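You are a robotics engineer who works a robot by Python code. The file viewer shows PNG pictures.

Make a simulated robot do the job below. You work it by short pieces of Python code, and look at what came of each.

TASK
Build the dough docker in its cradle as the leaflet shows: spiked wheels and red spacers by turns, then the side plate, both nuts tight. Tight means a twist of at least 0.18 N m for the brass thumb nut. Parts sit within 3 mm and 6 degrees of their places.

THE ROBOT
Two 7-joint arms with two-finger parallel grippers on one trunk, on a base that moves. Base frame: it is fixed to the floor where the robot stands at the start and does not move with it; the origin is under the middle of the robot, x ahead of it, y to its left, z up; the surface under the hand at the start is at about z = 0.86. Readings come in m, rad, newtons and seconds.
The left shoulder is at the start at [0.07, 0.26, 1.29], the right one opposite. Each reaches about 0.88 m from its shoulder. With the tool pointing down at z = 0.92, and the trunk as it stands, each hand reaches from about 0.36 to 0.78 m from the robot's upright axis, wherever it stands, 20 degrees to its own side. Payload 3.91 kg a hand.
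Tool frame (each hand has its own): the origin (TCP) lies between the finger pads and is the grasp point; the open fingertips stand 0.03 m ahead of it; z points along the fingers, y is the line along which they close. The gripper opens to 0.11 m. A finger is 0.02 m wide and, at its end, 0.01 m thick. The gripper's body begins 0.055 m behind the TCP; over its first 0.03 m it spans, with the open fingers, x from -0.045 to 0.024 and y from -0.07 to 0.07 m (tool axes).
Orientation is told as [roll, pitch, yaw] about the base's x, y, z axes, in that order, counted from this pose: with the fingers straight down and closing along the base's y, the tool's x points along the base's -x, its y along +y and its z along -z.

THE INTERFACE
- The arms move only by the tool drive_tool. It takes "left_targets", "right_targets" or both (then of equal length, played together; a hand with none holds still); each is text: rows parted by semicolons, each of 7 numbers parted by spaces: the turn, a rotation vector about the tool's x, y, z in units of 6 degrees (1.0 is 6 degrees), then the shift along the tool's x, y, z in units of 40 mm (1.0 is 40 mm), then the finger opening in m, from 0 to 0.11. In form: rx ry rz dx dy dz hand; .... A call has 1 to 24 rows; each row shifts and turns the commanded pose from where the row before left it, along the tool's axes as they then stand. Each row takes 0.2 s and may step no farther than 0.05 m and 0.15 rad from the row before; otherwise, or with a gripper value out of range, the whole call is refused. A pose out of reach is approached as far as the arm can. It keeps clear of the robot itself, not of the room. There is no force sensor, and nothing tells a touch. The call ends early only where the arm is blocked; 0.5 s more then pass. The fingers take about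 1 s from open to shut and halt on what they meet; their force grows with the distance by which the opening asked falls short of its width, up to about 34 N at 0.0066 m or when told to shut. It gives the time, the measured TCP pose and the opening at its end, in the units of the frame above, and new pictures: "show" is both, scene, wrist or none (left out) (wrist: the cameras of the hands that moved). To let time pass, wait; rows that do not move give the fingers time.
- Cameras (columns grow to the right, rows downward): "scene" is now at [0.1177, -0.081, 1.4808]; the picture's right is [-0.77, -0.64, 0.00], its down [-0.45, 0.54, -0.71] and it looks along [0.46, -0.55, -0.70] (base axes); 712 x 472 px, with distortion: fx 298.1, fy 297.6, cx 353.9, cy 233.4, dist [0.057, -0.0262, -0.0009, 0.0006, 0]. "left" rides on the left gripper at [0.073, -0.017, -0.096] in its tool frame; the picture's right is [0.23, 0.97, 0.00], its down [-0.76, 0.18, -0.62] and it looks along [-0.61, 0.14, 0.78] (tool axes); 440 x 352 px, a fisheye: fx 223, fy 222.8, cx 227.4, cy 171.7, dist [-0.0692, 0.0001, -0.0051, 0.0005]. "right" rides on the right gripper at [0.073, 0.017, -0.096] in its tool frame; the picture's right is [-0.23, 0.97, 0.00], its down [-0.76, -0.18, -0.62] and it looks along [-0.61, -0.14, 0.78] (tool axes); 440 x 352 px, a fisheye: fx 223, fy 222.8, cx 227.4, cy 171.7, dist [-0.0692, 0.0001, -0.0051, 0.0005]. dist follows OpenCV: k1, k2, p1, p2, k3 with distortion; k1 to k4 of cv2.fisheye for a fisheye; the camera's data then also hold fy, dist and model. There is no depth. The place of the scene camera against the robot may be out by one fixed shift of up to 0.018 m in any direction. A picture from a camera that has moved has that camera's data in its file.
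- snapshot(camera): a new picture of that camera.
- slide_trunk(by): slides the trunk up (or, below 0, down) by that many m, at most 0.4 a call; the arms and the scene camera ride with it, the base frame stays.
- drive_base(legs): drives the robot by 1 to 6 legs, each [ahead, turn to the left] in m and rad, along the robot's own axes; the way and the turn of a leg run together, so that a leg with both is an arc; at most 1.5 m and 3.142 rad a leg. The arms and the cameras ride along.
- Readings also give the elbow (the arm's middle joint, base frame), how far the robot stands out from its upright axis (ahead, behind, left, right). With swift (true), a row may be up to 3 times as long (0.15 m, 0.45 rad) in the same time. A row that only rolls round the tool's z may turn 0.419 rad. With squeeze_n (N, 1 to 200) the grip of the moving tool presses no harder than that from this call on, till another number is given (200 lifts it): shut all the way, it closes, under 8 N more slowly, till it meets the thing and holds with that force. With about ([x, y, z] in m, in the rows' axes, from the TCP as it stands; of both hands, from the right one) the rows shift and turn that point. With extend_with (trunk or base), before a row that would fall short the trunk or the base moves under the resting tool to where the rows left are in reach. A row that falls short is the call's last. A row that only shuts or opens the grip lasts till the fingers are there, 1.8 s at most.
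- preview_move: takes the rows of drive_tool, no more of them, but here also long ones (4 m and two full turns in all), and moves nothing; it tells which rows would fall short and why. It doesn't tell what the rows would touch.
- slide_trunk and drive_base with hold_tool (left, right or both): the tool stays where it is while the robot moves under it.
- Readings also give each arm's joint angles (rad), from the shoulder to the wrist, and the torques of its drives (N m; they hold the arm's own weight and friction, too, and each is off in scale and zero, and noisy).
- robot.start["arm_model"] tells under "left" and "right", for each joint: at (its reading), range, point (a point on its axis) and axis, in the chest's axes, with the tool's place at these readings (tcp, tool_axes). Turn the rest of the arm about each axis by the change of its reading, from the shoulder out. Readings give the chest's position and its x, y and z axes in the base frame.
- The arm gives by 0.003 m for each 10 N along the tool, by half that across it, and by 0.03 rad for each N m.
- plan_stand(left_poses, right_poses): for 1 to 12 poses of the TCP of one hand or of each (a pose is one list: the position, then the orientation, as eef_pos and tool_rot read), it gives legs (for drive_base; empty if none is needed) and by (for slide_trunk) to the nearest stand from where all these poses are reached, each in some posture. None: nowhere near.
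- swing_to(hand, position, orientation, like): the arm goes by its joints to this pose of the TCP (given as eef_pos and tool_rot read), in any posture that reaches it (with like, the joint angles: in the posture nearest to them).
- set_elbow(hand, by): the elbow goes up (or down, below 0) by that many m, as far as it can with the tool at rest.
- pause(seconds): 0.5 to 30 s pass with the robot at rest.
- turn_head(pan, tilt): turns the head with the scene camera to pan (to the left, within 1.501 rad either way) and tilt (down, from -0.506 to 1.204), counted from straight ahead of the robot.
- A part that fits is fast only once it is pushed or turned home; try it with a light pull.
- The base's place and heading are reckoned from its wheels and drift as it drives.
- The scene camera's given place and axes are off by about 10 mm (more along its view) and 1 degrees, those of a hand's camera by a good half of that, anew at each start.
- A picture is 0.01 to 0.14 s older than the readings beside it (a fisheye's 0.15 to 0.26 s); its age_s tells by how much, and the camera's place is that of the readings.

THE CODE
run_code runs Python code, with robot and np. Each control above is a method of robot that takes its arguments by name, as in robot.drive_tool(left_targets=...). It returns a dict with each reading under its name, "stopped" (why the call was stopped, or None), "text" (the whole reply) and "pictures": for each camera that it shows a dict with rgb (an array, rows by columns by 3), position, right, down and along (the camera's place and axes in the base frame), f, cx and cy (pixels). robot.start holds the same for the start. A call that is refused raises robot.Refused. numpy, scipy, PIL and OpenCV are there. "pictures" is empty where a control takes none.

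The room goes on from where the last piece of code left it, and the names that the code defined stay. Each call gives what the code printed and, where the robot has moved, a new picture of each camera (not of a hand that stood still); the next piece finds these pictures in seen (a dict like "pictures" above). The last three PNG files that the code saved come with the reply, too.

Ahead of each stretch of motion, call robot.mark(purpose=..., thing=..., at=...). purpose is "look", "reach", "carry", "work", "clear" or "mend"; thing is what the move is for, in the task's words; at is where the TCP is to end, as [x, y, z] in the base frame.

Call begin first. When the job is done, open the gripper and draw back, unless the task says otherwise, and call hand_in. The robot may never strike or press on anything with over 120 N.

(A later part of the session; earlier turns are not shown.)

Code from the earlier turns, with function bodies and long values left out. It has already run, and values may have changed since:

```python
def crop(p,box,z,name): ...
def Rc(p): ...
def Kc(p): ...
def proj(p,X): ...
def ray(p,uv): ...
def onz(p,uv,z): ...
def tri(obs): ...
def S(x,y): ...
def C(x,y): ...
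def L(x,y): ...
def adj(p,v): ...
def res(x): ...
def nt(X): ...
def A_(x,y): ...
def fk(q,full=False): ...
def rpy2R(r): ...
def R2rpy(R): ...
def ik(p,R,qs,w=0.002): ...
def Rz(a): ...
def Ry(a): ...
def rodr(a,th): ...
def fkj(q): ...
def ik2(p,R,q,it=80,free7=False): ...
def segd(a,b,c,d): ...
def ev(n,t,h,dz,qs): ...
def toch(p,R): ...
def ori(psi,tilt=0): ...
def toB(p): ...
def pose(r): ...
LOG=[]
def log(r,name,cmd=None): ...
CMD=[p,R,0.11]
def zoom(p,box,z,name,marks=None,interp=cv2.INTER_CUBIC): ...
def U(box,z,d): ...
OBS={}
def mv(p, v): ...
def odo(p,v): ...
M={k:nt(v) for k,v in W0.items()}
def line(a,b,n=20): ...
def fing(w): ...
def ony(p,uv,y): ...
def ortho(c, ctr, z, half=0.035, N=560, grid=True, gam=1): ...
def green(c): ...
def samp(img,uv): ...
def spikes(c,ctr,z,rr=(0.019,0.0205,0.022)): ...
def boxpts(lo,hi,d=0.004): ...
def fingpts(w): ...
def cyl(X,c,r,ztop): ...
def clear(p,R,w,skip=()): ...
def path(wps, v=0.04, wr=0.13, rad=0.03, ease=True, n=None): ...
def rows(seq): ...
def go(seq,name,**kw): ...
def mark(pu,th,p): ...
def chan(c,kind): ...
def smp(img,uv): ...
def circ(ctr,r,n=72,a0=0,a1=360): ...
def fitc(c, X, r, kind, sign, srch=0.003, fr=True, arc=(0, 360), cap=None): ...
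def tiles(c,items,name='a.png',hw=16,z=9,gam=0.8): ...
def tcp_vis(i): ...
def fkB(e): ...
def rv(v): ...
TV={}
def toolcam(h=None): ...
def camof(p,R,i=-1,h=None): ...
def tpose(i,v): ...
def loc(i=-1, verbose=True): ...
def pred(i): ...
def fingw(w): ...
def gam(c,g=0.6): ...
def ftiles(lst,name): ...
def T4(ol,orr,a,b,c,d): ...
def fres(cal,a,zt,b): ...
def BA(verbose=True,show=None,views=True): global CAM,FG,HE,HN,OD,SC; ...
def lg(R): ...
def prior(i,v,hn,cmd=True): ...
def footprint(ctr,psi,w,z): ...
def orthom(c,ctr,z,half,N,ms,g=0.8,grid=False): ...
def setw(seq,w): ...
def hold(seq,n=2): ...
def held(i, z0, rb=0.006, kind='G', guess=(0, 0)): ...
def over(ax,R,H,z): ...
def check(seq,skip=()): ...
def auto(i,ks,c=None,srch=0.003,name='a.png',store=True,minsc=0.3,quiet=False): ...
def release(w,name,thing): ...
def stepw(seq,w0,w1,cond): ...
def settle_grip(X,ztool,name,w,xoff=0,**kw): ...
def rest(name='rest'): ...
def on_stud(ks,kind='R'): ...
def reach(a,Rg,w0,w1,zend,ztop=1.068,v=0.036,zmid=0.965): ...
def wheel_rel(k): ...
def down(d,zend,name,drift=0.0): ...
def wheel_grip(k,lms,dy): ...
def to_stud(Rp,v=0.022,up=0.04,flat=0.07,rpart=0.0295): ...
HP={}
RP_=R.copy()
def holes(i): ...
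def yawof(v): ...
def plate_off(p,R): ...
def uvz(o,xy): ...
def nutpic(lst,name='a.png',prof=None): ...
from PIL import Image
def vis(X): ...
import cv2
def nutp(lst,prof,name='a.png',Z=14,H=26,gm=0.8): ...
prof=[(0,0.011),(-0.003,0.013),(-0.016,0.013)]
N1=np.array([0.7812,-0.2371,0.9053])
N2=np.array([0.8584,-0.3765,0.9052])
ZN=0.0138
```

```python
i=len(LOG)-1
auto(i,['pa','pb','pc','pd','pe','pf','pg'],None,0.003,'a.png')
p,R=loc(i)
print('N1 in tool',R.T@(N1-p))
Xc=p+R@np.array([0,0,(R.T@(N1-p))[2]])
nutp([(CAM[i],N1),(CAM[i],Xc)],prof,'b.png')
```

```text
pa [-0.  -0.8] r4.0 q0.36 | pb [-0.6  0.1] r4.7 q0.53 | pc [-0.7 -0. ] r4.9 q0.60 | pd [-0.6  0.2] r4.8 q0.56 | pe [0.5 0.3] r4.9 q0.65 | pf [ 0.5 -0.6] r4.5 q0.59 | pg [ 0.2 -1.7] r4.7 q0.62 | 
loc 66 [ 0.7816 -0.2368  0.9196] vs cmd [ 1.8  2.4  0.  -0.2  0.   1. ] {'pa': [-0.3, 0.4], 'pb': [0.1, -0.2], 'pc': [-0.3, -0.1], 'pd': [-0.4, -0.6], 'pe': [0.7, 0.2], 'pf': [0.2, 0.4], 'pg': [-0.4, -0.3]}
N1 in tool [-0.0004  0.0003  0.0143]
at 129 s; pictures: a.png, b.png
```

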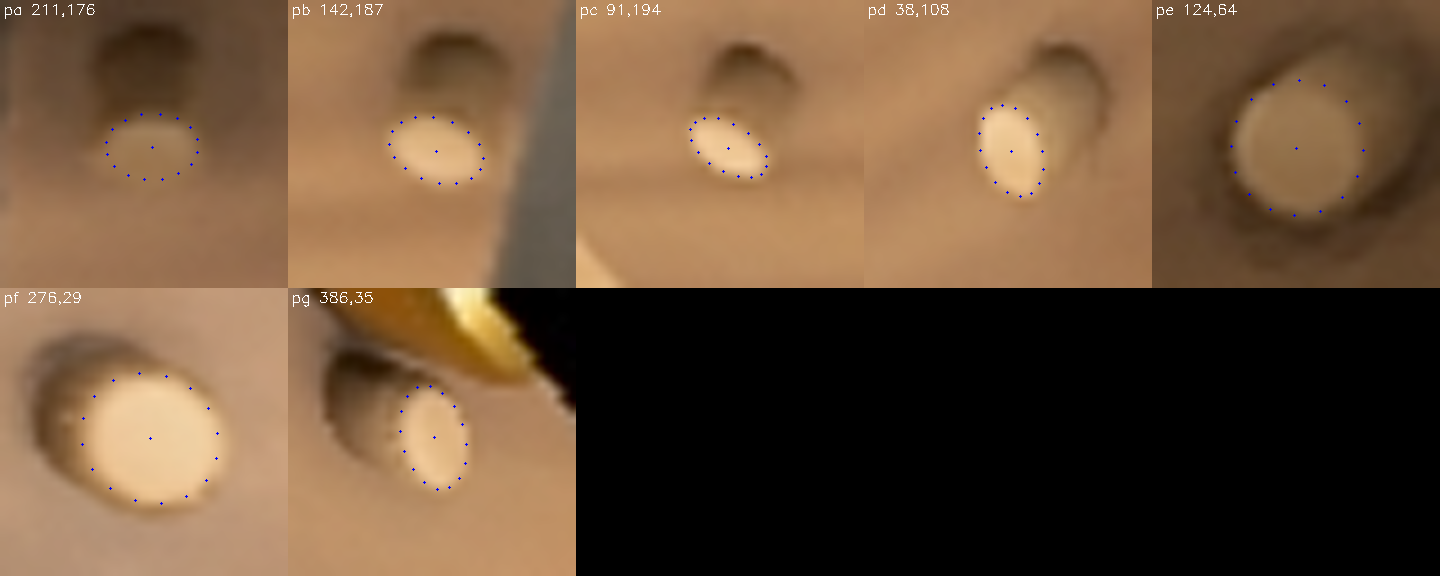

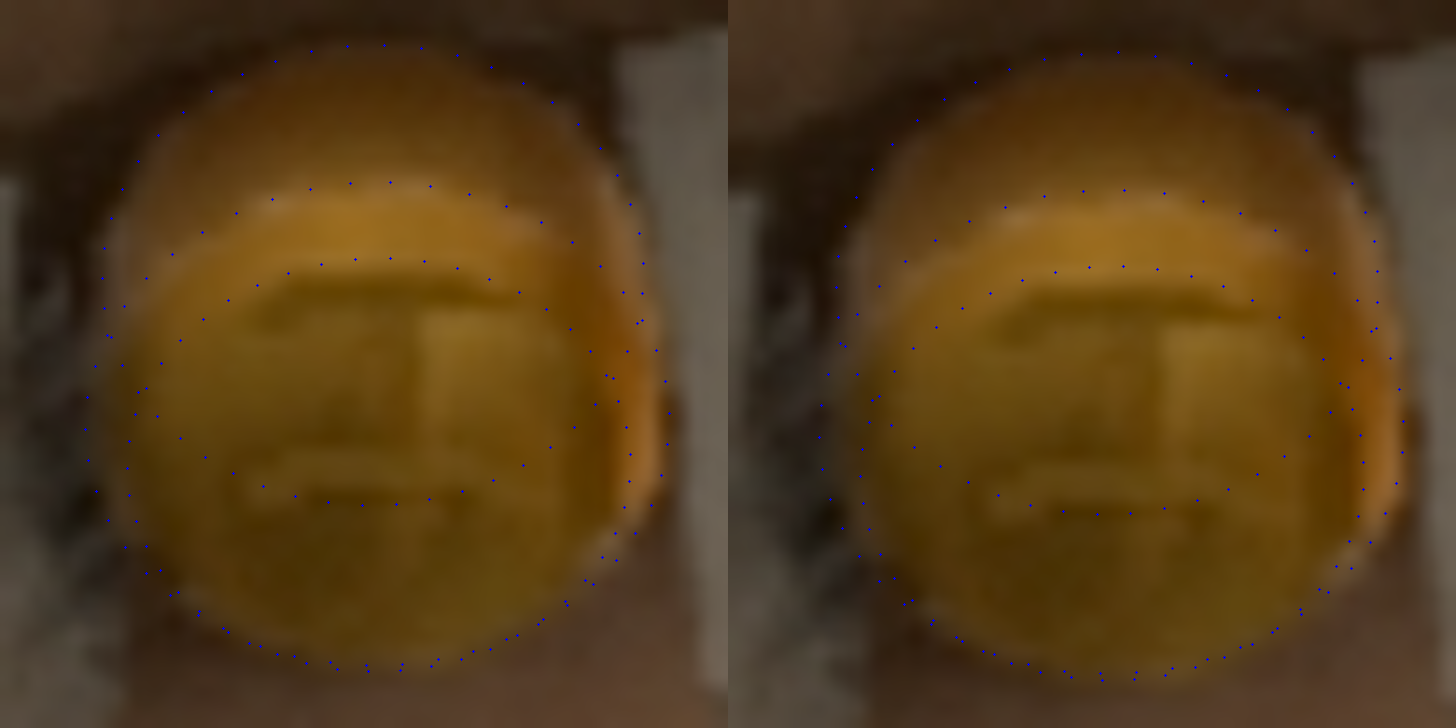

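```python
NH=np.array([-0.0005,0.0001,0.0143]); NB=0.0356
ax=M['axtop']
p0,R0,w0=CMD
def slerp_psi_path(pts,psis,w,n):
    pass
ph=np.array([ax[0],ax[1],ax[2]+NB+0.010])
wps=[(p0+[0,0,0.035],ori(180),0.0),(np.array([p0[0]-0.015,p0[1]-0.003,1.04]),ori(225),0.0),(np.array([0.715,-0.253,1.082]),ori(275),0.0),(np.array([ax[0]+0.004,ax[1]+0.001,1.080]),ori(325),0.0),(ph,ori(330),0.0)]
seq=hold(path(wps,v=0.036,wr=0.26,rad=0.03),2)
print(len(seq))
for s in seq: print(np.round(s[0],4),round(np.degrees(np.arctan2(-s[1][1,0],-s[1][0,0]))%360,1),s[2])
print(check(seq))
q=np.array(LOG[-1]['q'])
for s in seq:
    r=ik2(*toch(s[0],s[1]),q,free7=True); q=r[0] if isinstance(r,tuple) else r
print(r)
pv=robot.preview_move(right_targets=rows(seq)); print(pv['text'])
```

```text
26
[ 0.7798 -0.2393  0.9212] 188.1 0.0
[ 0.7798 -0.2393  0.924 ] 202.7 0.0
[ 0.7798 -0.2393  0.9269] 217.3 0.0
[ 0.7798 -0.2393  0.9297] 232.0 0.0
[ 0.7798 -0.2393  0.9326] 246.6 0.0
[ 0.7798 -0.2393  0.9354] 261.3 0.0
[ 0.7797 -0.2393  0.9391] 275.9 0.0
[ 0.7796 -0.2393  0.9444] 290.5 0.0
[ 0.7792 -0.2394  0.9501] 305.2 0.0
[ 0.7786 -0.2395  0.9563] 319.8 0.0
[ 0.7778 -0.2396  0.963 ] 334.5 0.0
[ 0.7768 -0.2398  0.9701] 349.1 0.0
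[ 0.7757 -0.2401  0.9777] 3.7 0.0
[ 0.7736 -0.2405  0.9895] 18.4 0.0
[ 0.7688 -0.2414  1.0159] 33.0 0.0
[ 0.761  -0.2431  1.0362] 47.7 0.0
[ 0.7482 -0.2458  1.0535] 62.3 0.0
[ 0.7328 -0.2492  1.0667] 77.0 0.0
[ 0.7168 -0.2528  1.0757] 91.6 0.0
[ 0.6995 -0.2569  1.0804] 106.2 0.0
[ 0.6807 -0.2616  1.081 ] 120.9 0.0
[ 0.6559 -0.2678  1.0782] 135.5 0.0
[ 0.647  -0.27    1.0723] 146.5 0.0
[ 0.6446 -0.2706  1.0627] 150.0 0.0
[ 0.6446 -0.2706  1.0627] 150.0 0.0
[ 0.6446 -0.2706  1.0627] 150.0 0.0
26 rows; nearest mm: [('fing-pa', 13), ('fing-axle', 18), ('fing-post', 28), ('fing-stack', 30)]
0.013175591500146766
(array([ 1.9991,  0.7086, -2.0616,  2.1741, -1.224 ,  0.1523, -5.9056]), np.float64(3.6579415075498714e-16))
Traceback (most recent call last):
  File "code109", line 16, in <module>
    pv=robot.preview_move(right_targets=rows(seq)); print(pv['text'])
Refused: the rows must be a list of 1 to 24 entries
at 129 s; pictures: none, as the robot has not moved
```

```python
R0=np.diag([-1.,1.,-1.])
import types,dis
used={}
def gl(co):
    s=set(x.argval for x in dis.get_instructions(co) if x.opname=='LOAD_GLOBAL')
    for k in co.co_consts:
        if isinstance(k,types.CodeType): s|=gl(k)
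    return s
for nm,fn in list(globals().items()):
    if isinstance(fn,types.FunctionType) and fn.__globals__ is globals():
        for g_ in gl(fn.__code__):
            if g_ in globals() and not isinstance(globals()[g_],(types.FunctionType,types.ModuleType,type)): used.setdefault(g_,[]).append(nm)
print(used)
print(ori(180), ori(0), ori(90))
```

```text
{'groups': ['res'], 'P': ['res'], 'pts': ['res'], 'names': ['res'], 'lp': ['res'], 'tt': ['nt'], 'nn': ['nt'], 'q0': ['fk', 'fkj'], 'AP': ['fk', 'fkj'], 'AX': ['fk', 'fkj'], 'AM': ['fk'], 'R0': ['rpy2R', 'R2rpy', 'ev', 'ori'], 'mid': ['ik', 'ik2'], 'half': ['ik', 'ik2'], 'rng': ['ik', 'ik2', 'ev'], 'TA': ['fkj'], 'TP': ['fkj'], 'W0': ['ev'], 'tg': ['ev'], 'RCH': ['toch', 'fkB'], 'RB': ['toch', 'toB', 'pose', 'mark', 'fkB'], 'CH': ['toch', 'fkB'], 'LOG': ['log', 'BA', 'toolcam', 'check', 'pred', 'auto', 'camof', 'tpose', 'prior', 'loc', 'held', 'settle_grip', 'on_stud', 'wheel_rel', 'wheel_grip'], 'robot': ['log', 'go', 'mark', 'rest'], 'HE': ['BA', 'toolcam', 'camof'], 'PR0': ['BA'], 'M': ['BA', 'clear', 'auto', 'loc', 'to_stud', 'on_stud', 'wheel_rel', 'wheel_grip', 'plate_off'], 'CAM': ['BA', 'pred', 'tcp_vis', 'loc', 'vis', 'on_stud', 'wheel_rel'], 's': ['BA'], 'GR': ['BA'], 'OD': ['BA'], 'HN': ['BA', 'loc'], 'TC0': ['BA', 'toolcam', 'camof', 'prior'], 'PS0': ['BA'], 'OBS': ['BA', 'auto', 'loc'], 'FG': ['BA', 'fingw', 'ftiles'], 'SC': ['BA'], 'TV': ['BA', 'loc', 'settle_grip', 'wheel_rel', 'wheel_grip'], 'RC0': ['toolcam', 'camof', 'prior'], 'FO': ['fres'], 'FOB': ['fres'], 'USEF': ['fres'], 'CAMB': ['clear'], 'BODY': ['clear'], 'STACK': ['clear'], 'CMD': ['path', 'rows', 'go', '_check', 'release', 'settle_grip', 'to_stud', 'rest', 'down', 'reach', 'wheel_grip'], 'UP': ['fitc'], 'SPEC': ['auto'], 'STALE': ['prior'],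 'tc': ['ftiles'], 'HELD': ['to_stud', 'on_stud'], 'OFF': ['to_stud'], 't9': ['wheel_grip'], 'RP_': ['holes'], 'HP': ['holes', 'plate_off'], 'PROF': ['nutpic']}
[[ 1. -0.  0.]
 [-0. -1.  0.]
 [ 0.  0. -1.]] [[-1.  0.  0.]
 [ 0.  1.  0.]
 [ 0.  0. -1.]] [[-0. -1.  0.]
 [-1.  0.  0.]
 [ 0.  0. -1.]]
at 129 s; pictures: none, as the robot has not moved
```

```python
def psi_of(R): return np.degrees(np.arctan2(-R[1,0],-R[0,0]))%360
def showseq(seq):
    qq=np.array(LOG[-1]['q'])
    for s_ in seq:
        qq,er=ik2(*toch(s_[0],s_[1]),qq,free7=True)
        print(np.round(s_[0],4),round(psi_of(s_[1]),1),s_[2],np.round(qq,2))
pc0=CMD[0].copy()
wps=[(pc0+[0,0,0.04],ori(186),0.0),(np.array([pc0[0]-0.02,pc0[1]-0.004,1.045]),ori(235),0.0),(np.array([0.710,-0.254,1.084]),ori(282),0.0),(np.array([ax[0]+0.004,ax[1]+0.001,1.081]),ori(326),0.0),(ph,ori(330),0.0)]
seq=hold(path(wps,v=0.036,wr=0.24,rad=0.03),2)
showseq(seq)
print(check(seq))
pv=robot.preview_move(right_targets=rows(seq),swift=True); print(pv['text'])
```

```text
[ 0.7798 -0.2393  0.938 ] 182.8 0.0 [ 1.61  0.46 -1.98  1.44 -1.18  0.08 -0.62]
[ 0.778  -0.2396  0.9619] 190.5 0.0 [ 1.67  0.47 -2.01  1.49 -1.19  0.12 -0.72]
[ 0.7727 -0.2407  0.9898] 203.3 0.0 [ 1.74  0.48 -2.03  1.55 -1.2   0.16 -0.9 ]
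[ 0.7675 -0.2417  1.0121] 216.1 0.0 [ 1.8   0.49 -2.05  1.6  -1.2   0.19 -1.1 ]
[ 0.7616 -0.2429  1.0311] 228.9 0.0 [ 1.85  0.5  -2.06  1.64 -1.21  0.22 -1.29]
[ 0.7523 -0.2449  1.0471] 241.7 0.0 [ 1.9   0.52 -2.07  1.7  -1.21  0.24 -1.49]
[ 0.7394 -0.2477  1.0609] 254.5 0.0 [ 1.94  0.54 -2.07  1.76 -1.21  0.25 -1.67]
[ 0.7252 -0.2507  1.0714] 267.3 0.0 [ 1.97  0.57 -2.08  1.83 -1.22  0.26 -1.86]
[ 0.7102 -0.2542  1.0785] 280.1 0.0 [ 2.    0.59 -2.08  1.9  -1.22  0.26 -2.04]
[ 0.6942 -0.2581  1.0822] 292.9 0.0 [ 2.02  0.62 -2.07  1.97 -1.22  0.25 -2.23]
[ 0.6765 -0.2625  1.0824] 305.7 0.0 [ 2.04  0.65 -2.07  2.05 -1.22  0.23 -2.41]
[ 0.6541 -0.2682  1.0786] 318.4 0.0 [ 2.04  0.69 -2.07  2.14 -1.23  0.2  -2.58]
[ 0.6468 -0.27    1.0725] 327.5 0.0 [ 2.03  0.7  -2.06  2.17 -1.23  0.18 -2.72]
[ 0.6446 -0.2706  1.0627] 330.0 0.0 [ 2.    0.71 -2.06  2.17 -1.22  0.15 -2.76]
[ 0.6446 -0.2706  1.0627] 330.0 0.0 [ 2.    0.71 -2.06  2.17 -1.22  0.15 -2.76]
[ 0.6446 -0.2706  1.0627] 330.0 0.0 [ 2.    0.71 -2.06  2.17 -1.22  0.15 -2.76]
16 rows; nearest mm: [('fing-axle', 18), ('fing-pa', 25), ('fing-post', 28), ('fing-stack', 30)]
0.018239037803568545
every row is in reach
at 129 s; pictures: scene
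```

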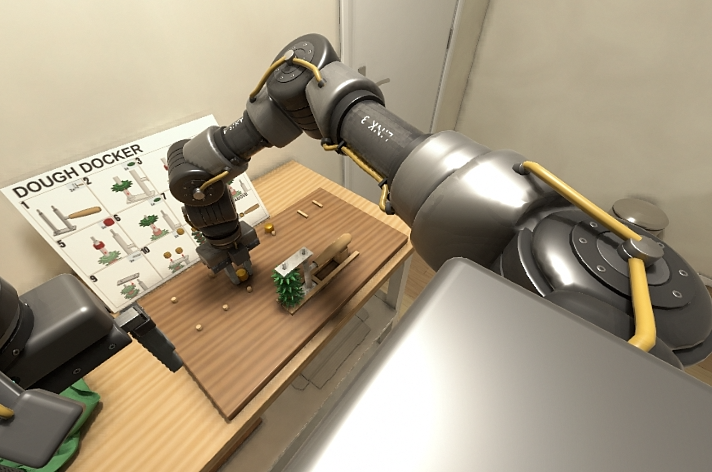

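```python
mark('carry','first brass thumb nut',ph)
e=go(seq,'n1 over axle',swift=True)
i=len(LOG)-1
auto(i,['pa','pb','pc','pe','pf','pg','posttop'],None,0.003,'a.png')
Image.fromarray(LOG[i]['cam']['rgb']).resize((1320,1056),Image.BICUBIC).save('b.png')
```

```text
67 n1 over axle t 131.9 stop None p [ 0.6466 -0.2685  1.0642] grip 0.0249 q [ 2.079  0.668 -2.189  2.173 -1.117  0.171 -2.754] tq [17.63, -3.53, 5.96, -1.57, 0.04, -0.08, 0.05]
   err mm [2.  2.1 1.5] rot mrad [ 1.5  2.6 -6.3]
pa [ 0.3 -0.5] r4.7 q0.65 | pb [ 0.5 -0.3] r4.8 q0.60 | pc [ 0.6 -0.4] r4.8 q0.65 | pe [ 0.6 -0.3] r4.6 q0.60 | pf [ 0.2 -0.6] r4.7 q0.56 | pg(NO) [-2.1 -3. ] r3.1 q0.56 | posttop [-4.  -0.3] r1.8 q0.44 |
at 132 s; pictures: scene, right, a.png, b.png
```

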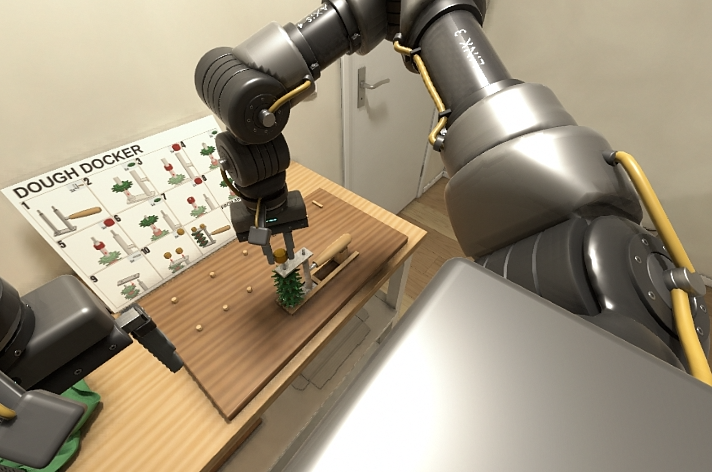

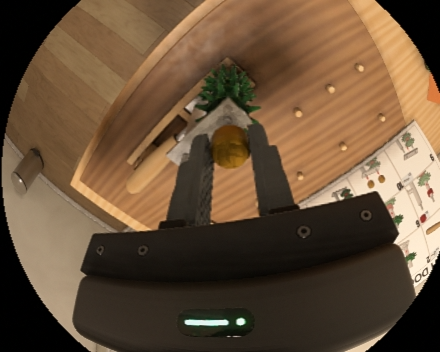

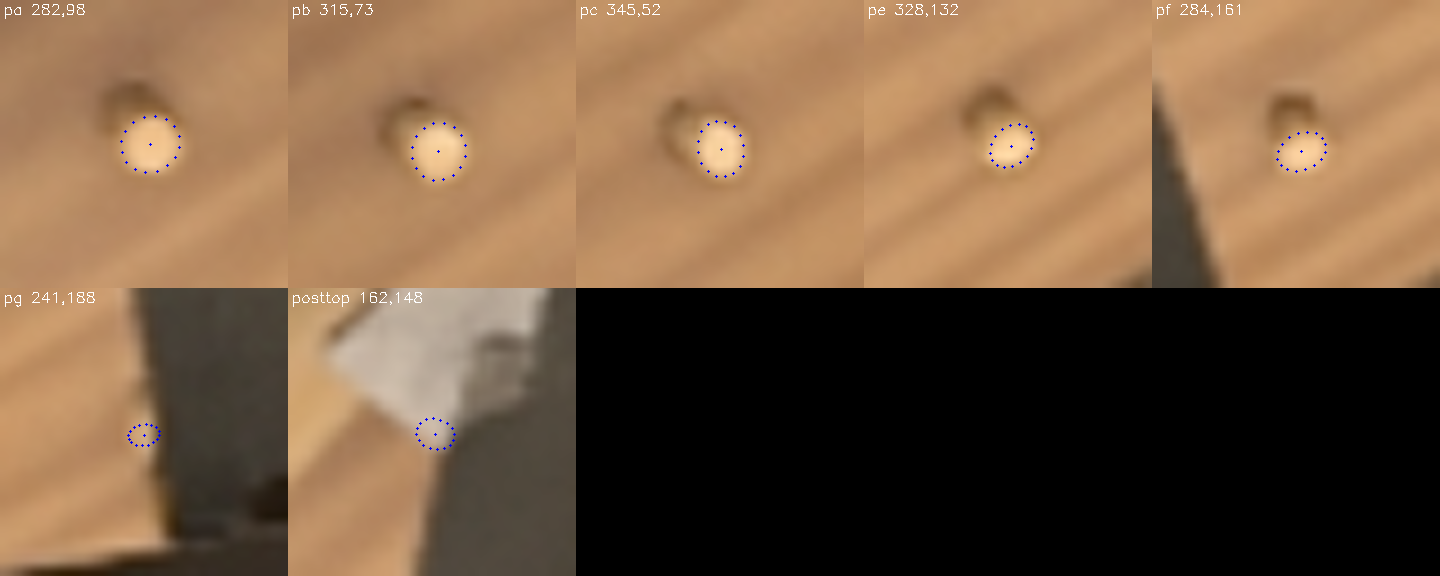

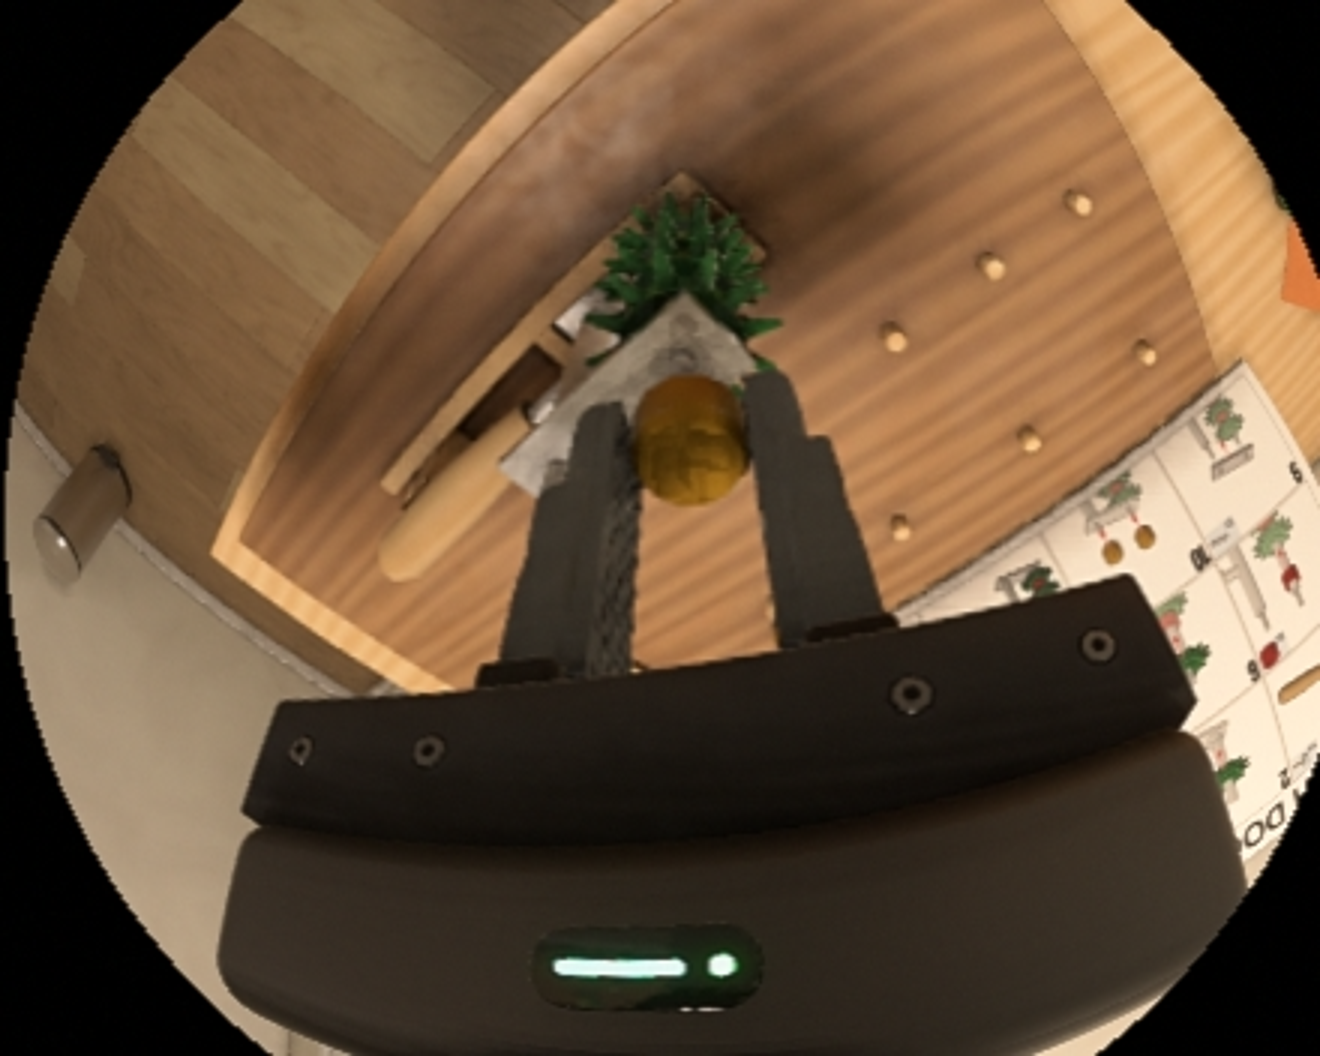

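```python
print(type(OBS), list(OBS.keys())[-3:] if isinstance(OBS,dict) else OBS[-3:])
print(OBS[i])
OBS[i].pop('posttop',None)
p,R=loc(i)
print('stud in tool',R.T@(M['axtop']-p))
print(RP_,HP)
def overlay(c,box,Z,curves,name='a.png',gm=0.8):
    x0,y0,x1,y1=box
    im=(255*(c['rgb'][y0:y1,x0:x1]/255.)**gm).astype(np.uint8)
    im=cv2.resize(im,None,fx=Z,fy=Z,interpolation=cv2.INTER_CUBIC)
    for X,col in curves:
        for q_ in proj(c,X): cv2.circle(im,(int((q_[0]-x0+.5)*Z),int((q_[1]-y0+.5)*Z)),1,col,-1)
    if name: Image.fromarray(im).save(name)
    return im
def seg(a,b,n=30): return np.linspace(a,b,n)
def plate_curves(zt=1.003,dn=0,dt=0):
    a=M['axtop']; b=M['posttop']
    C=[np.array([a[0]+sx*0.014+dn,ty+dt,zt]) for sx,ty in [(-1,a[1]+0.0136),(1,a[1]+0.0136),(1,b[1]-0.0136),(-1,b[1]-0.0136)]]
    out=[(seg(C[k],C[(k+1)%4]),(0,0,255)) for k in range(4)]
    for s_ in (a,b):
        out.append((circ(np.array([s_[0]+dn,s_[1]+dt,zt]),0.003,24),(255,0,0)))
        out.append((circ(s_+[dn,dt,0],0.002,16),(0,255,0)))
    return out
overlay(CAM[i],(160,85,270,175),12,plate_curves(),'a.png')
overlay(CAM[i],(160,85,270,175),12,[],'b.png');
```

```text
<class 'dict'> [65, 66, 67]
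{'pa': array([298.2599, 113.5469]), 'pb': array([331.2748,  89.3875]), 'pc': array([360.6469,  68.0641]), 'pe': array([343.9161, 147.7647]), 'pf': array([300.1592, 177.3709]), 'posttop': array([177.8951, 163.7647])}
loc 67 [ 0.6464 -0.2681  1.0634] vs cmd [ 1.8  2.5  0.6  1.6  2.3 -5.1] {'pa': [0.1, 0.0], 'pb': [-0.0, -0.0], 'pc': [-0.0, -0.1], 'pe': [-0.1, -0.0], 'pf': [0.1, 0.0]}
stud in tool [ 0.0002 -0.003   0.0462]
[[-0.9599 -0.1116 -0.257 ]
 [-0.1077  0.9937 -0.0296]
 [ 0.2587 -0.0007 -0.966 ]] {'h1': array([-0.0042,  0.0248,  0.0271]), 'h2': array([-0.0043, -0.0251,  0.0272])}
at 132 s; pictures: a.png, b.png
```

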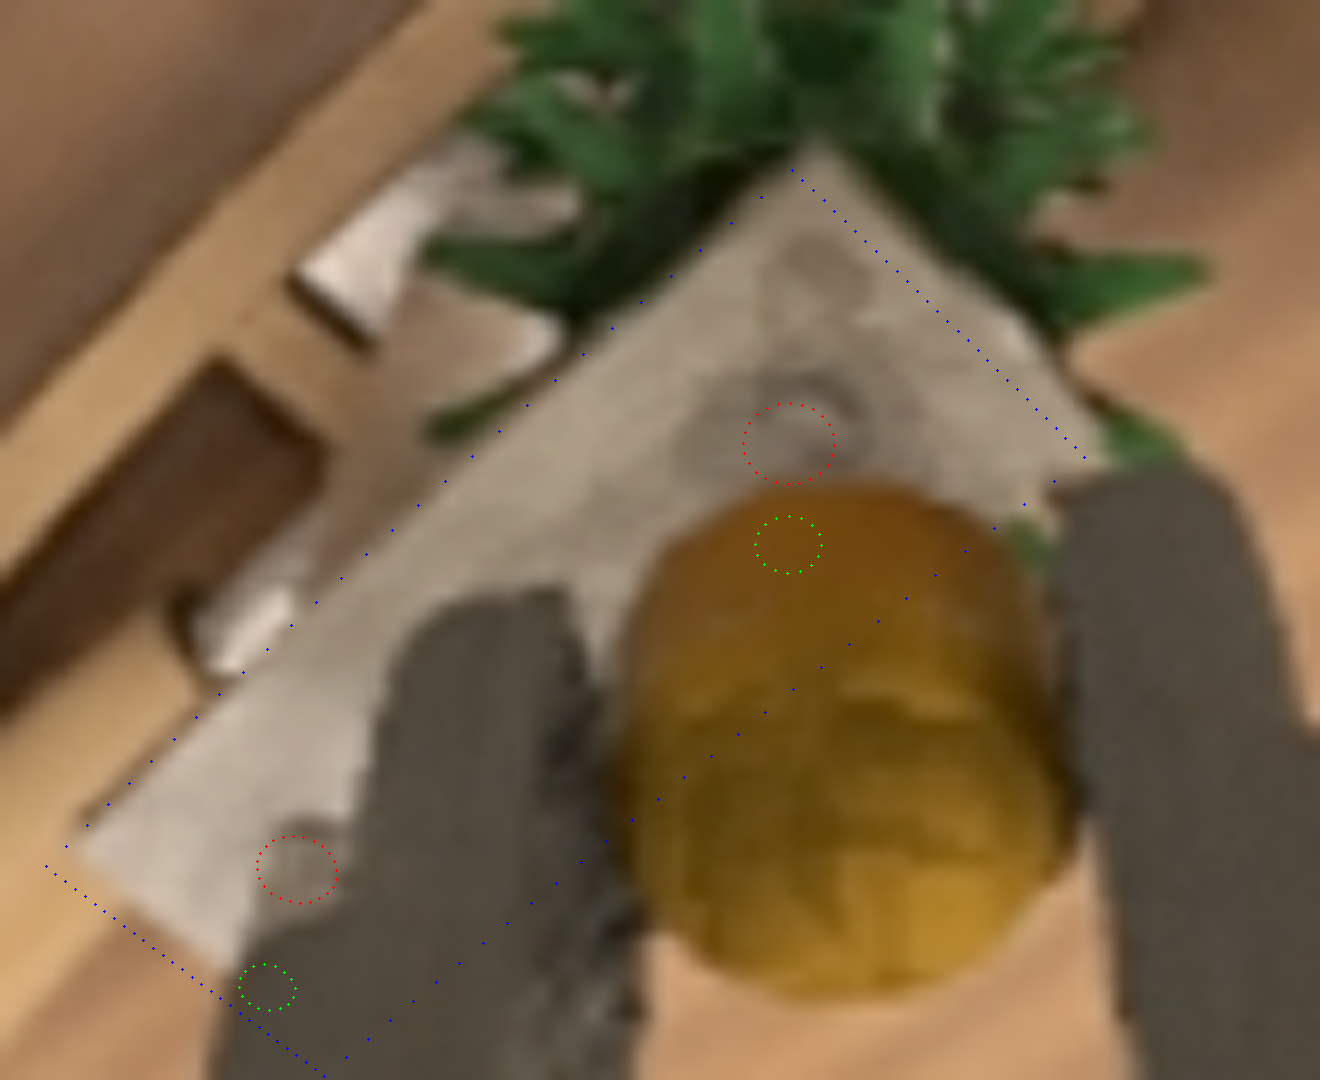

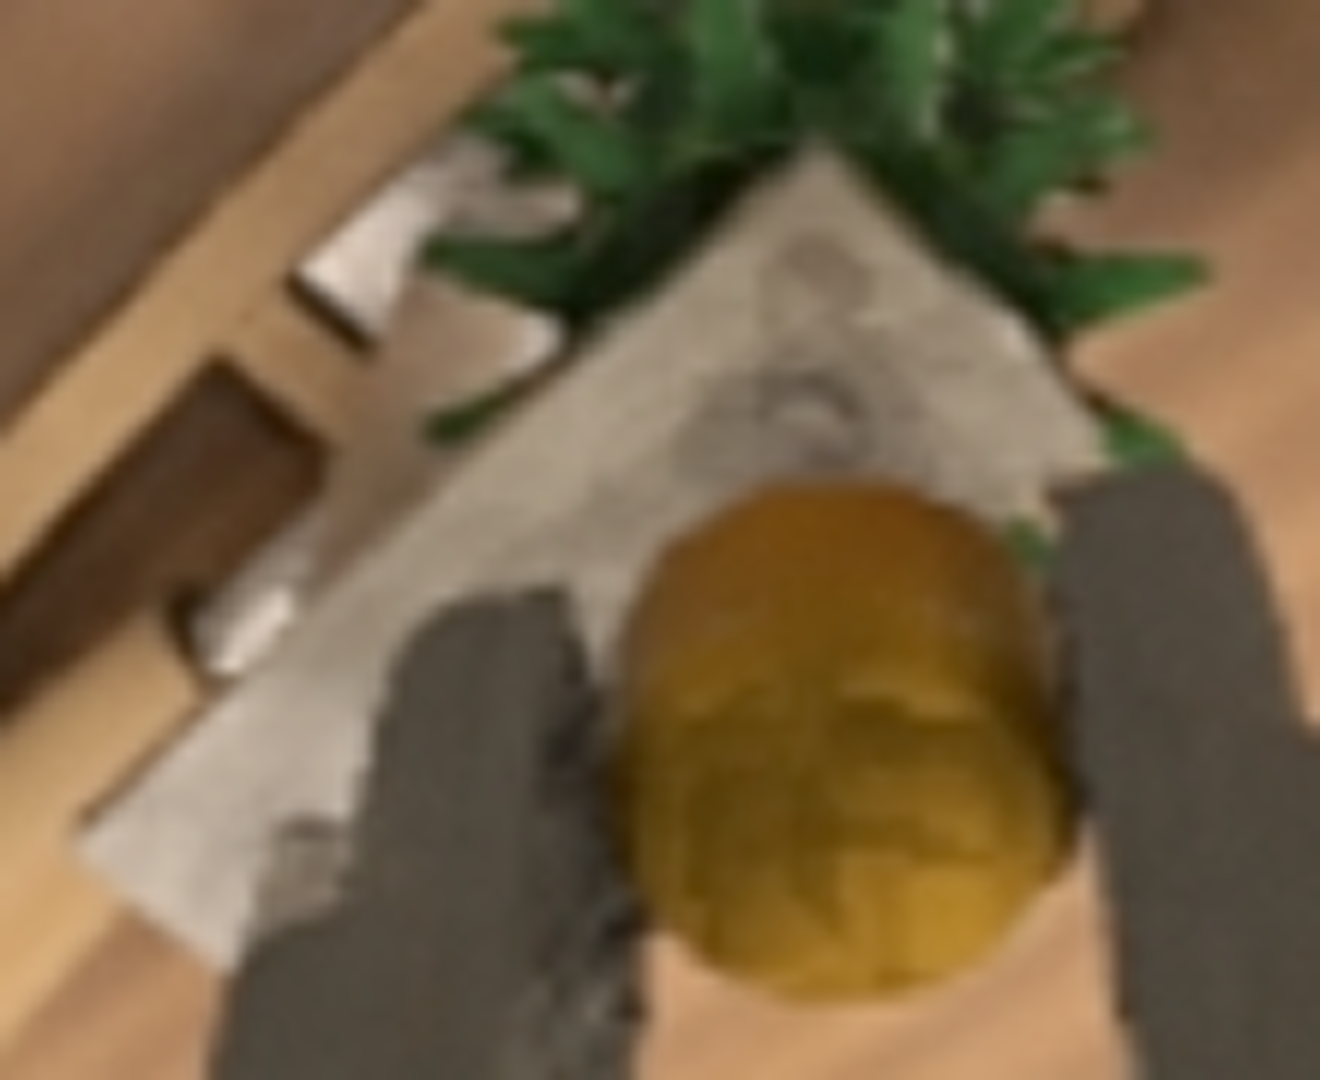

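```python
for k in (62,63,64): print(k,LOG[k]['name'], k in TV, list(OBS.get(k,{}).keys()))
ims=[]
for k in (63,64):
    u=proj(CAM[k],(M['axtop']+M['posttop'])/2-[0,0,0.014])[0]
    box=(int(u[0])-70,int(u[1])-35,int(u[0])+70,int(u[1])+35)
    ims.append(overlay(CAM[k],box,10,plate_curves(),None))
Image.fromarray(np.vstack(ims)).save('a.png')
```

```text
62 plate in True ['pc']
63 plate down True ['pc']
64 release plate True ['pc', 'axtop', 'posttop']
at 132 s; pictures: a.png
```

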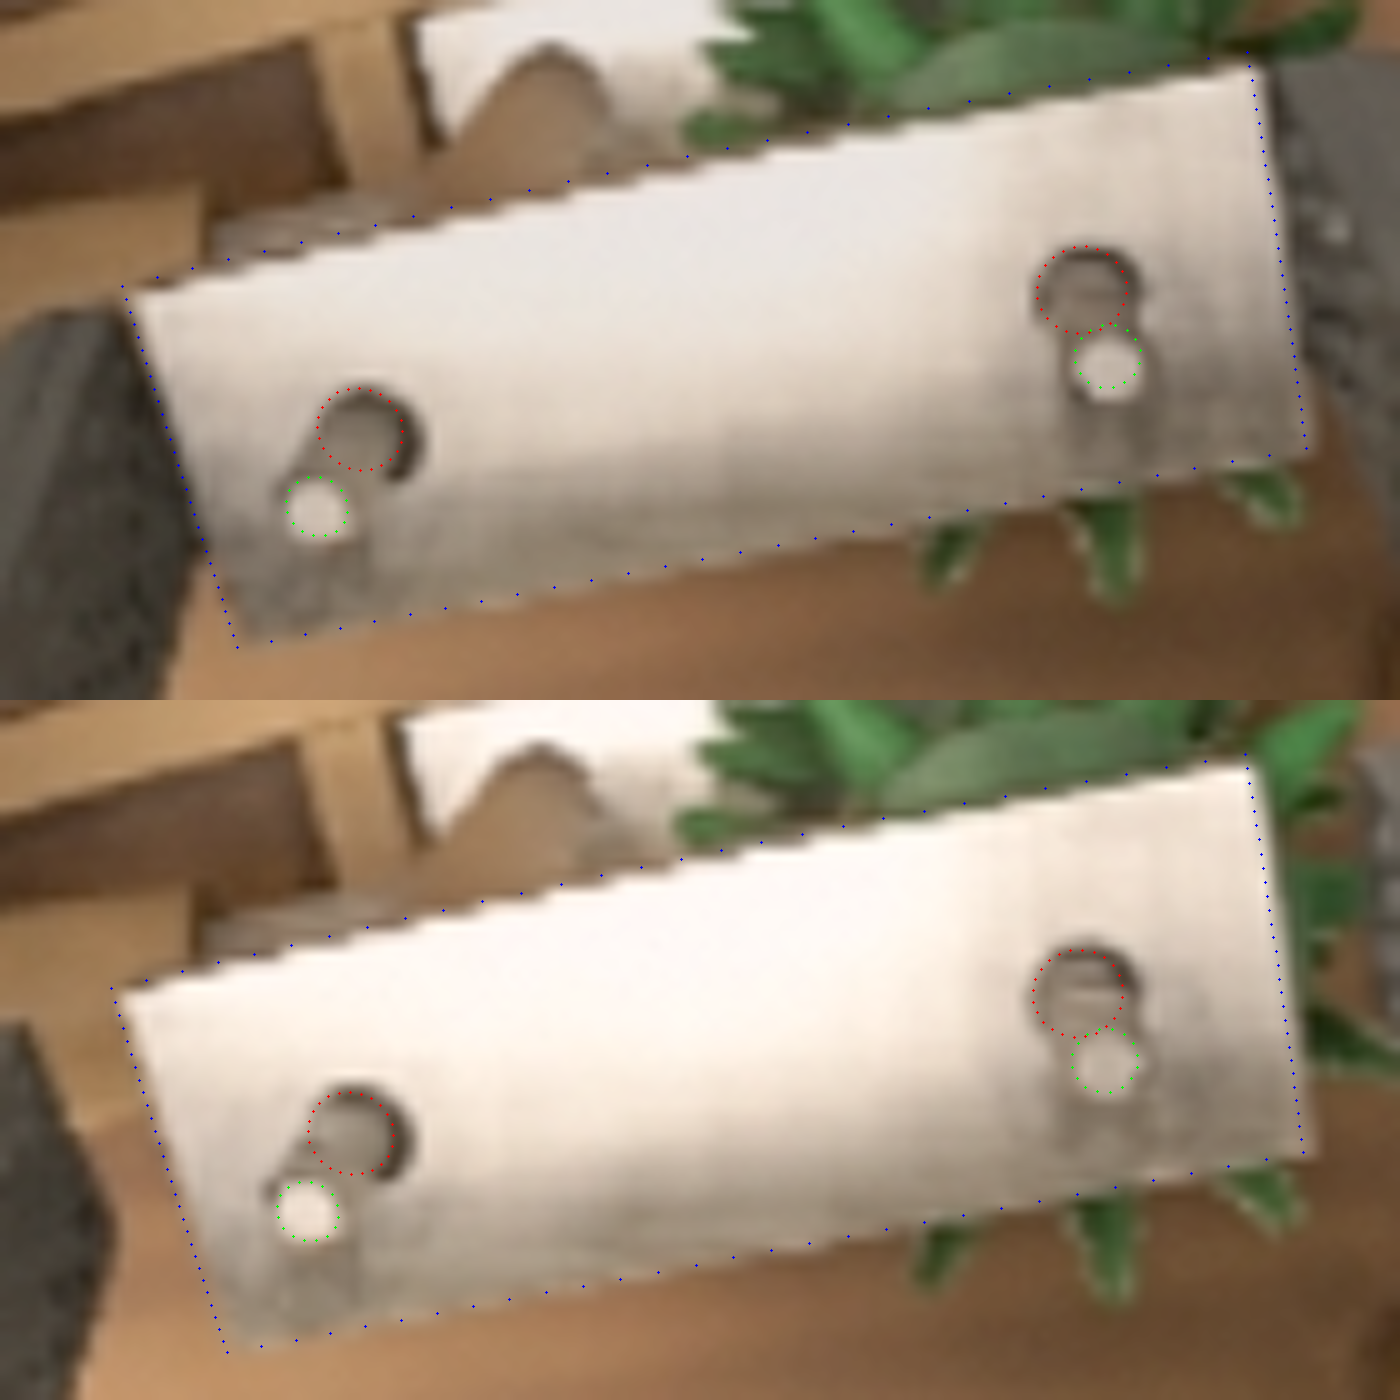

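```python
from scipy.ndimage import map_coordinates
def edge_off(c,A,B_,nrm,n=12,srch=0.004):
    im=c['rgb'].astype(float); 
    lum=im[...,2]   # blue channel: steel bright against wood/green
    ds=np.linspace(-srch,srch,81); out=[]
    for X in np.linspace(A,B_,n):
        uv=proj(c,X[None]+ds[:,None]*nrm[None])
        v=map_coordinates(lum,[uv[:,1],uv[:,0]],order=3)
        g=-np.gradient(v); k=np.argmax(g)
        out.append(ds[k])
    return np.array(out)*1000
def plate_edges(c,zt=1.003,which=None):
    a=M['axtop']; b=M['posttop']; n0=a[0]; t1=a[1]+0.0136; t0=b[1]-0.0136
    E={'-n':([n0-.014,t0+.003,zt],[n0-.014,t1-.003,zt],[-1,0,0]),'+n':([n0+.014,t0+.003,zt],[n0+.014,t1-.003,zt],[1,0,0]),
       '+t':([n0-.011,t1,zt],[n0+.011,t1,zt],[0,1,0]),'-t':([n0-.011,t0,zt],[n0+.011,t0,zt],[0,-1,0])}
    for k,(A,B_,nr) in E.items():
        if which and k not in which: continue
        print(k,np.round(edge_off(c,np.array(A),np.array(B_),np.array(nr,float)),1))
plate_edges(CAM[64]); print(); plate_edges(CAM[67])
print(TV[64],TV[67])
```

```text
-n [-0.7 -0.3 -0.8 -0.4 -0.5 -0.5 -0.5 -0.6 -0.5 -0.6 -0.7 -0.5]
+n [ 0.4  0.7  0.6 -1.3  0.1  0.3  0.4  0.6  0.1  0.3  0.4  0.6]
+t [0.6 0.8 0.6 0.4 0.3 0.8 0.7 0.5 0.9 0.8 0.6 0.7]
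-t [-0.6 -0.6 -0.7 -0.8 -0.5 -0.5 -0.6 -0.5 -0.6 -0.7 -2.5  0.2]

-n [-0.6 -0.6 -0.7 -0.4  2.8 -0.1 -0.3 -0.1 -0.2  0.  -0.5  0.8]
+n [ 0.9 -0.9 -2.8 -1.   1.  -3.  -2.7 -2.6  4.   3.3 -3.8  0. ]
+t [2.3 2.  2.  1.9 2.1 3.3 3.1 3.5 3.1 2.9 2.2 2.4]
-t [-2.6 -2.3 -2.4 -1.9 -2.2 -2.2 -2.1  1.9 -0.9  1.2  1.8 -0.2]
[ 0.0003  0.0003  0.0012  0.0002  0.0004 -0.    ] [-0.0002  0.0004 -0.0008  0.0001 -0.0003  0.0012]
at 132 s; pictures: none, as the robot has not moved
```

```python
AXN=M['axtop']+[0,0.0015,0]; PON=M['posttop']+[0,0.0015,0]
def nut_tip(p,R): return p+R@np.array([NH[0],NH[1],NB])
d=AXN+[0,0,0.002]-nut_tip(p,R); print(d*1000)
tg_=CMD[0]+d
seq=[(CMD[0]+[d[0],d[1],d[2]*0.45],CMD[1],0.0),(tg_,CMD[1],0.0)]
mark('carry','first brass thumb nut',tg_)
e=go(hold(seq,2),'n1 at tip')
i=len(LOG)-1
auto(i,['pa','pb','pc','pe','pf'],None,0.003,'a.png')
p,R=loc(i)
plate_edges(CAM[i],which=['-n','+t','-t'])
print('stud - nut',(AXN-nut_tip(p,R))*1000)
overlay(CAM[i],(160,85,270,175),12,plate_curves(dt=0.0015),'b.png');
```

```text
[-2.1889 -0.8442 -8.6392]
68 n1 at tip t 133.0 stop None p [ 0.6429 -0.2701  1.0538] grip 0.0249 q [ 2.066  0.667 -2.215  2.185 -1.093  0.138 -2.756] tq [18.06, -3.09, 6.14, -1.05, -0.04, 0.03, 0.03]
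   err mm [ 0.4  1.3 -0.3] rot mrad [1.5 2.6 3.7]
pa [0.1 0.2] r4.5 q0.60 | pb [0.3 0.4] r4.7 q0.61 | pc [0.2 0.4] r4.6 q0.65 | pe [0.9 0.9] r4.8 q0.57 | pf [0.9 0.2] r4.6 q0.56 | 
loc 68 [ 0.6422 -0.2701  1.0538] vs cmd [-0.2  1.3 -0.3  1.   2.7  3.9] {'pa': [0.2, 0.1], 'pb': [-0.0, -0.0], 'pc': [0.0, 0.0], 'pe': [-0.3, 0.0], 'pf': [-0.1, -0.2]}
-n [-0.8 -0.5 -0.7 -0.4  4.   1.4 -3.7  0.6  0.5  0.7 -0.3 -0.5]
+t [2.8 2.9 2.6 2.4 1.9 2.  1.8 2.1 2.2 2.4 2.7 4. ]
-t [-2.3 -1.9 -1.5 -1.7 -0.5  2.3 -4.   1.8 -2.3  3.3 -2.6 -2.4]
stud - nut [ 2.0177  1.1742 -1.048 ]
at 133 s; pictures: scene, right, a.png, b.png
```

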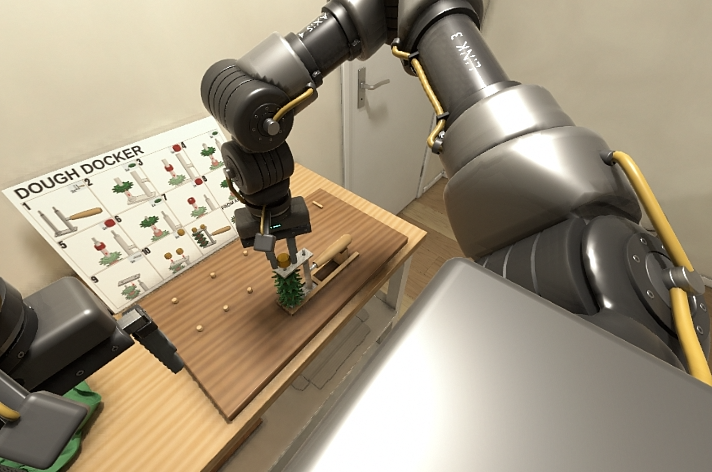

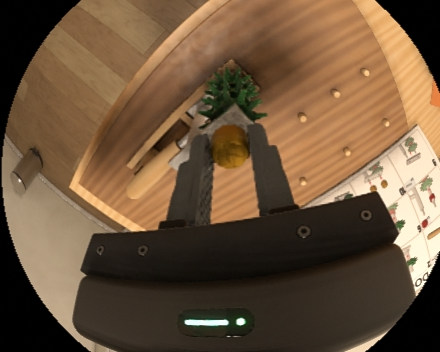

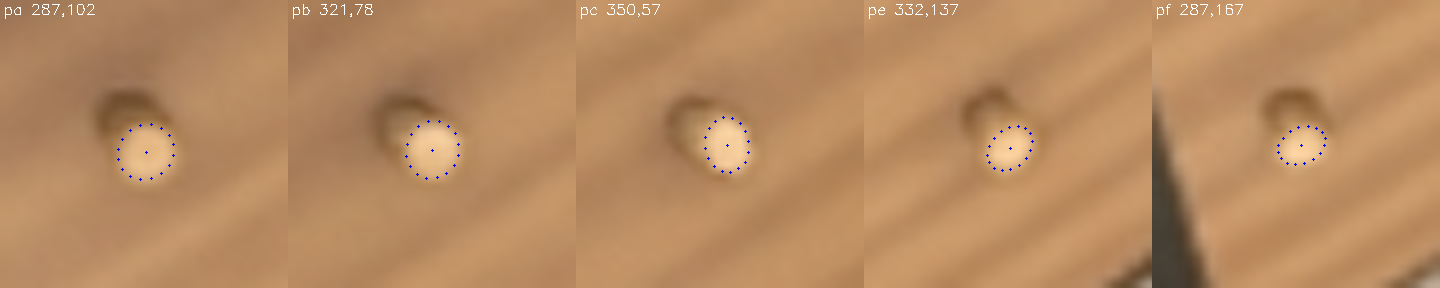

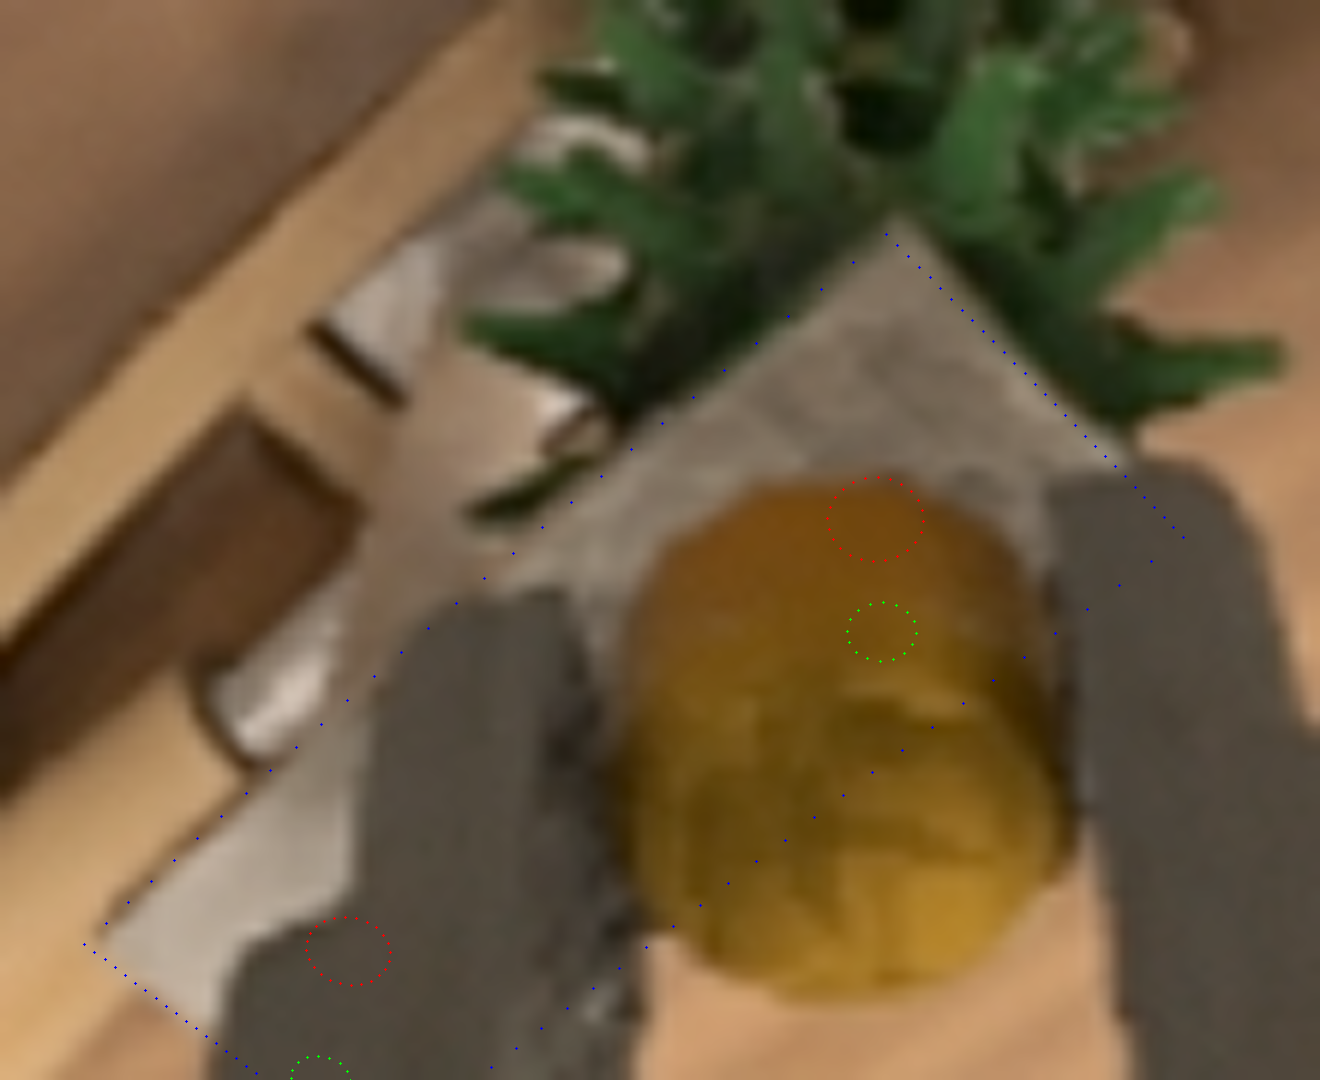

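```python
d=AXN-nut_tip(p,R); d[2]=0.0
tg_=CMD[0]+d
mark('carry','first brass thumb nut',tg_)
e=go(hold([(tg_,CMD[1],0.0)],2),'n1 centre')
i=len(LOG)-1
auto(i,['pa','pb','pc','pe','pf'],None,0.003,'a.png')
p,R=loc(i)
plate_edges(CAM[i],which=['-n','+t','-t'])
print('stud - nut',(AXN-nut_tip(p,R))*1000)
overlay(CAM[i],(160,85,270,175),12,plate_curves(dt=0.0015),'b.png');
```

```text
69 n1 centre t 133.7 stop None p [ 0.646  -0.2703  1.0546] grip 0.0249 q [ 2.063  0.661 -2.213  2.175 -1.091  0.141 -2.761] tq [18.61, -2.61, 6.24, -1.36, -0.14, 0.07, -0.01]
   err mm [ 1.5 -0.   0.5] rot mrad [1.5 2.6 3.7]
pa [ 1.1 -0.9] r4.7 q0.59 | pb [ 1.  -0.3] r4.6 q0.59 | pc [ 1.3 -0.4] r4.7 q0.65 | pe [ 1.7 -0.6] r4.7 q0.59 | pf [ 2.2 -1.4] r4.7 q0.51 | 
loc 69 [ 0.6449 -0.269   1.0541] vs cmd [ 0.4  1.3 -0.   1.7  2.5  3.3] {'pa': [0.1, -0.1], 'pb': [-0.1, 0.2], 'pc': [-0.0, -0.1], 'pe': [-0.1, -0.1], 'pf': [0.0, -0.4]}
-n [-0.7 -0.5 -0.4  0.  -0.4 -0.2 -0.5  1.4  0.7  0.8 -0.3  0.8]
+t [ 2.8  3.   2.8  2.8  2.6  2.7  2.7  2.4  2.4  1.7  1.9 -3.6]
-t [-1.7 -1.6 -1.2 -1.3 -1.3 -1.4  0.6 -1.6  0.5  4.  -0.5 -2.1]
stud - nut [-0.6065 -0.0161 -1.3588]
at 134 s; pictures: scene, right, a.png, b.png
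```

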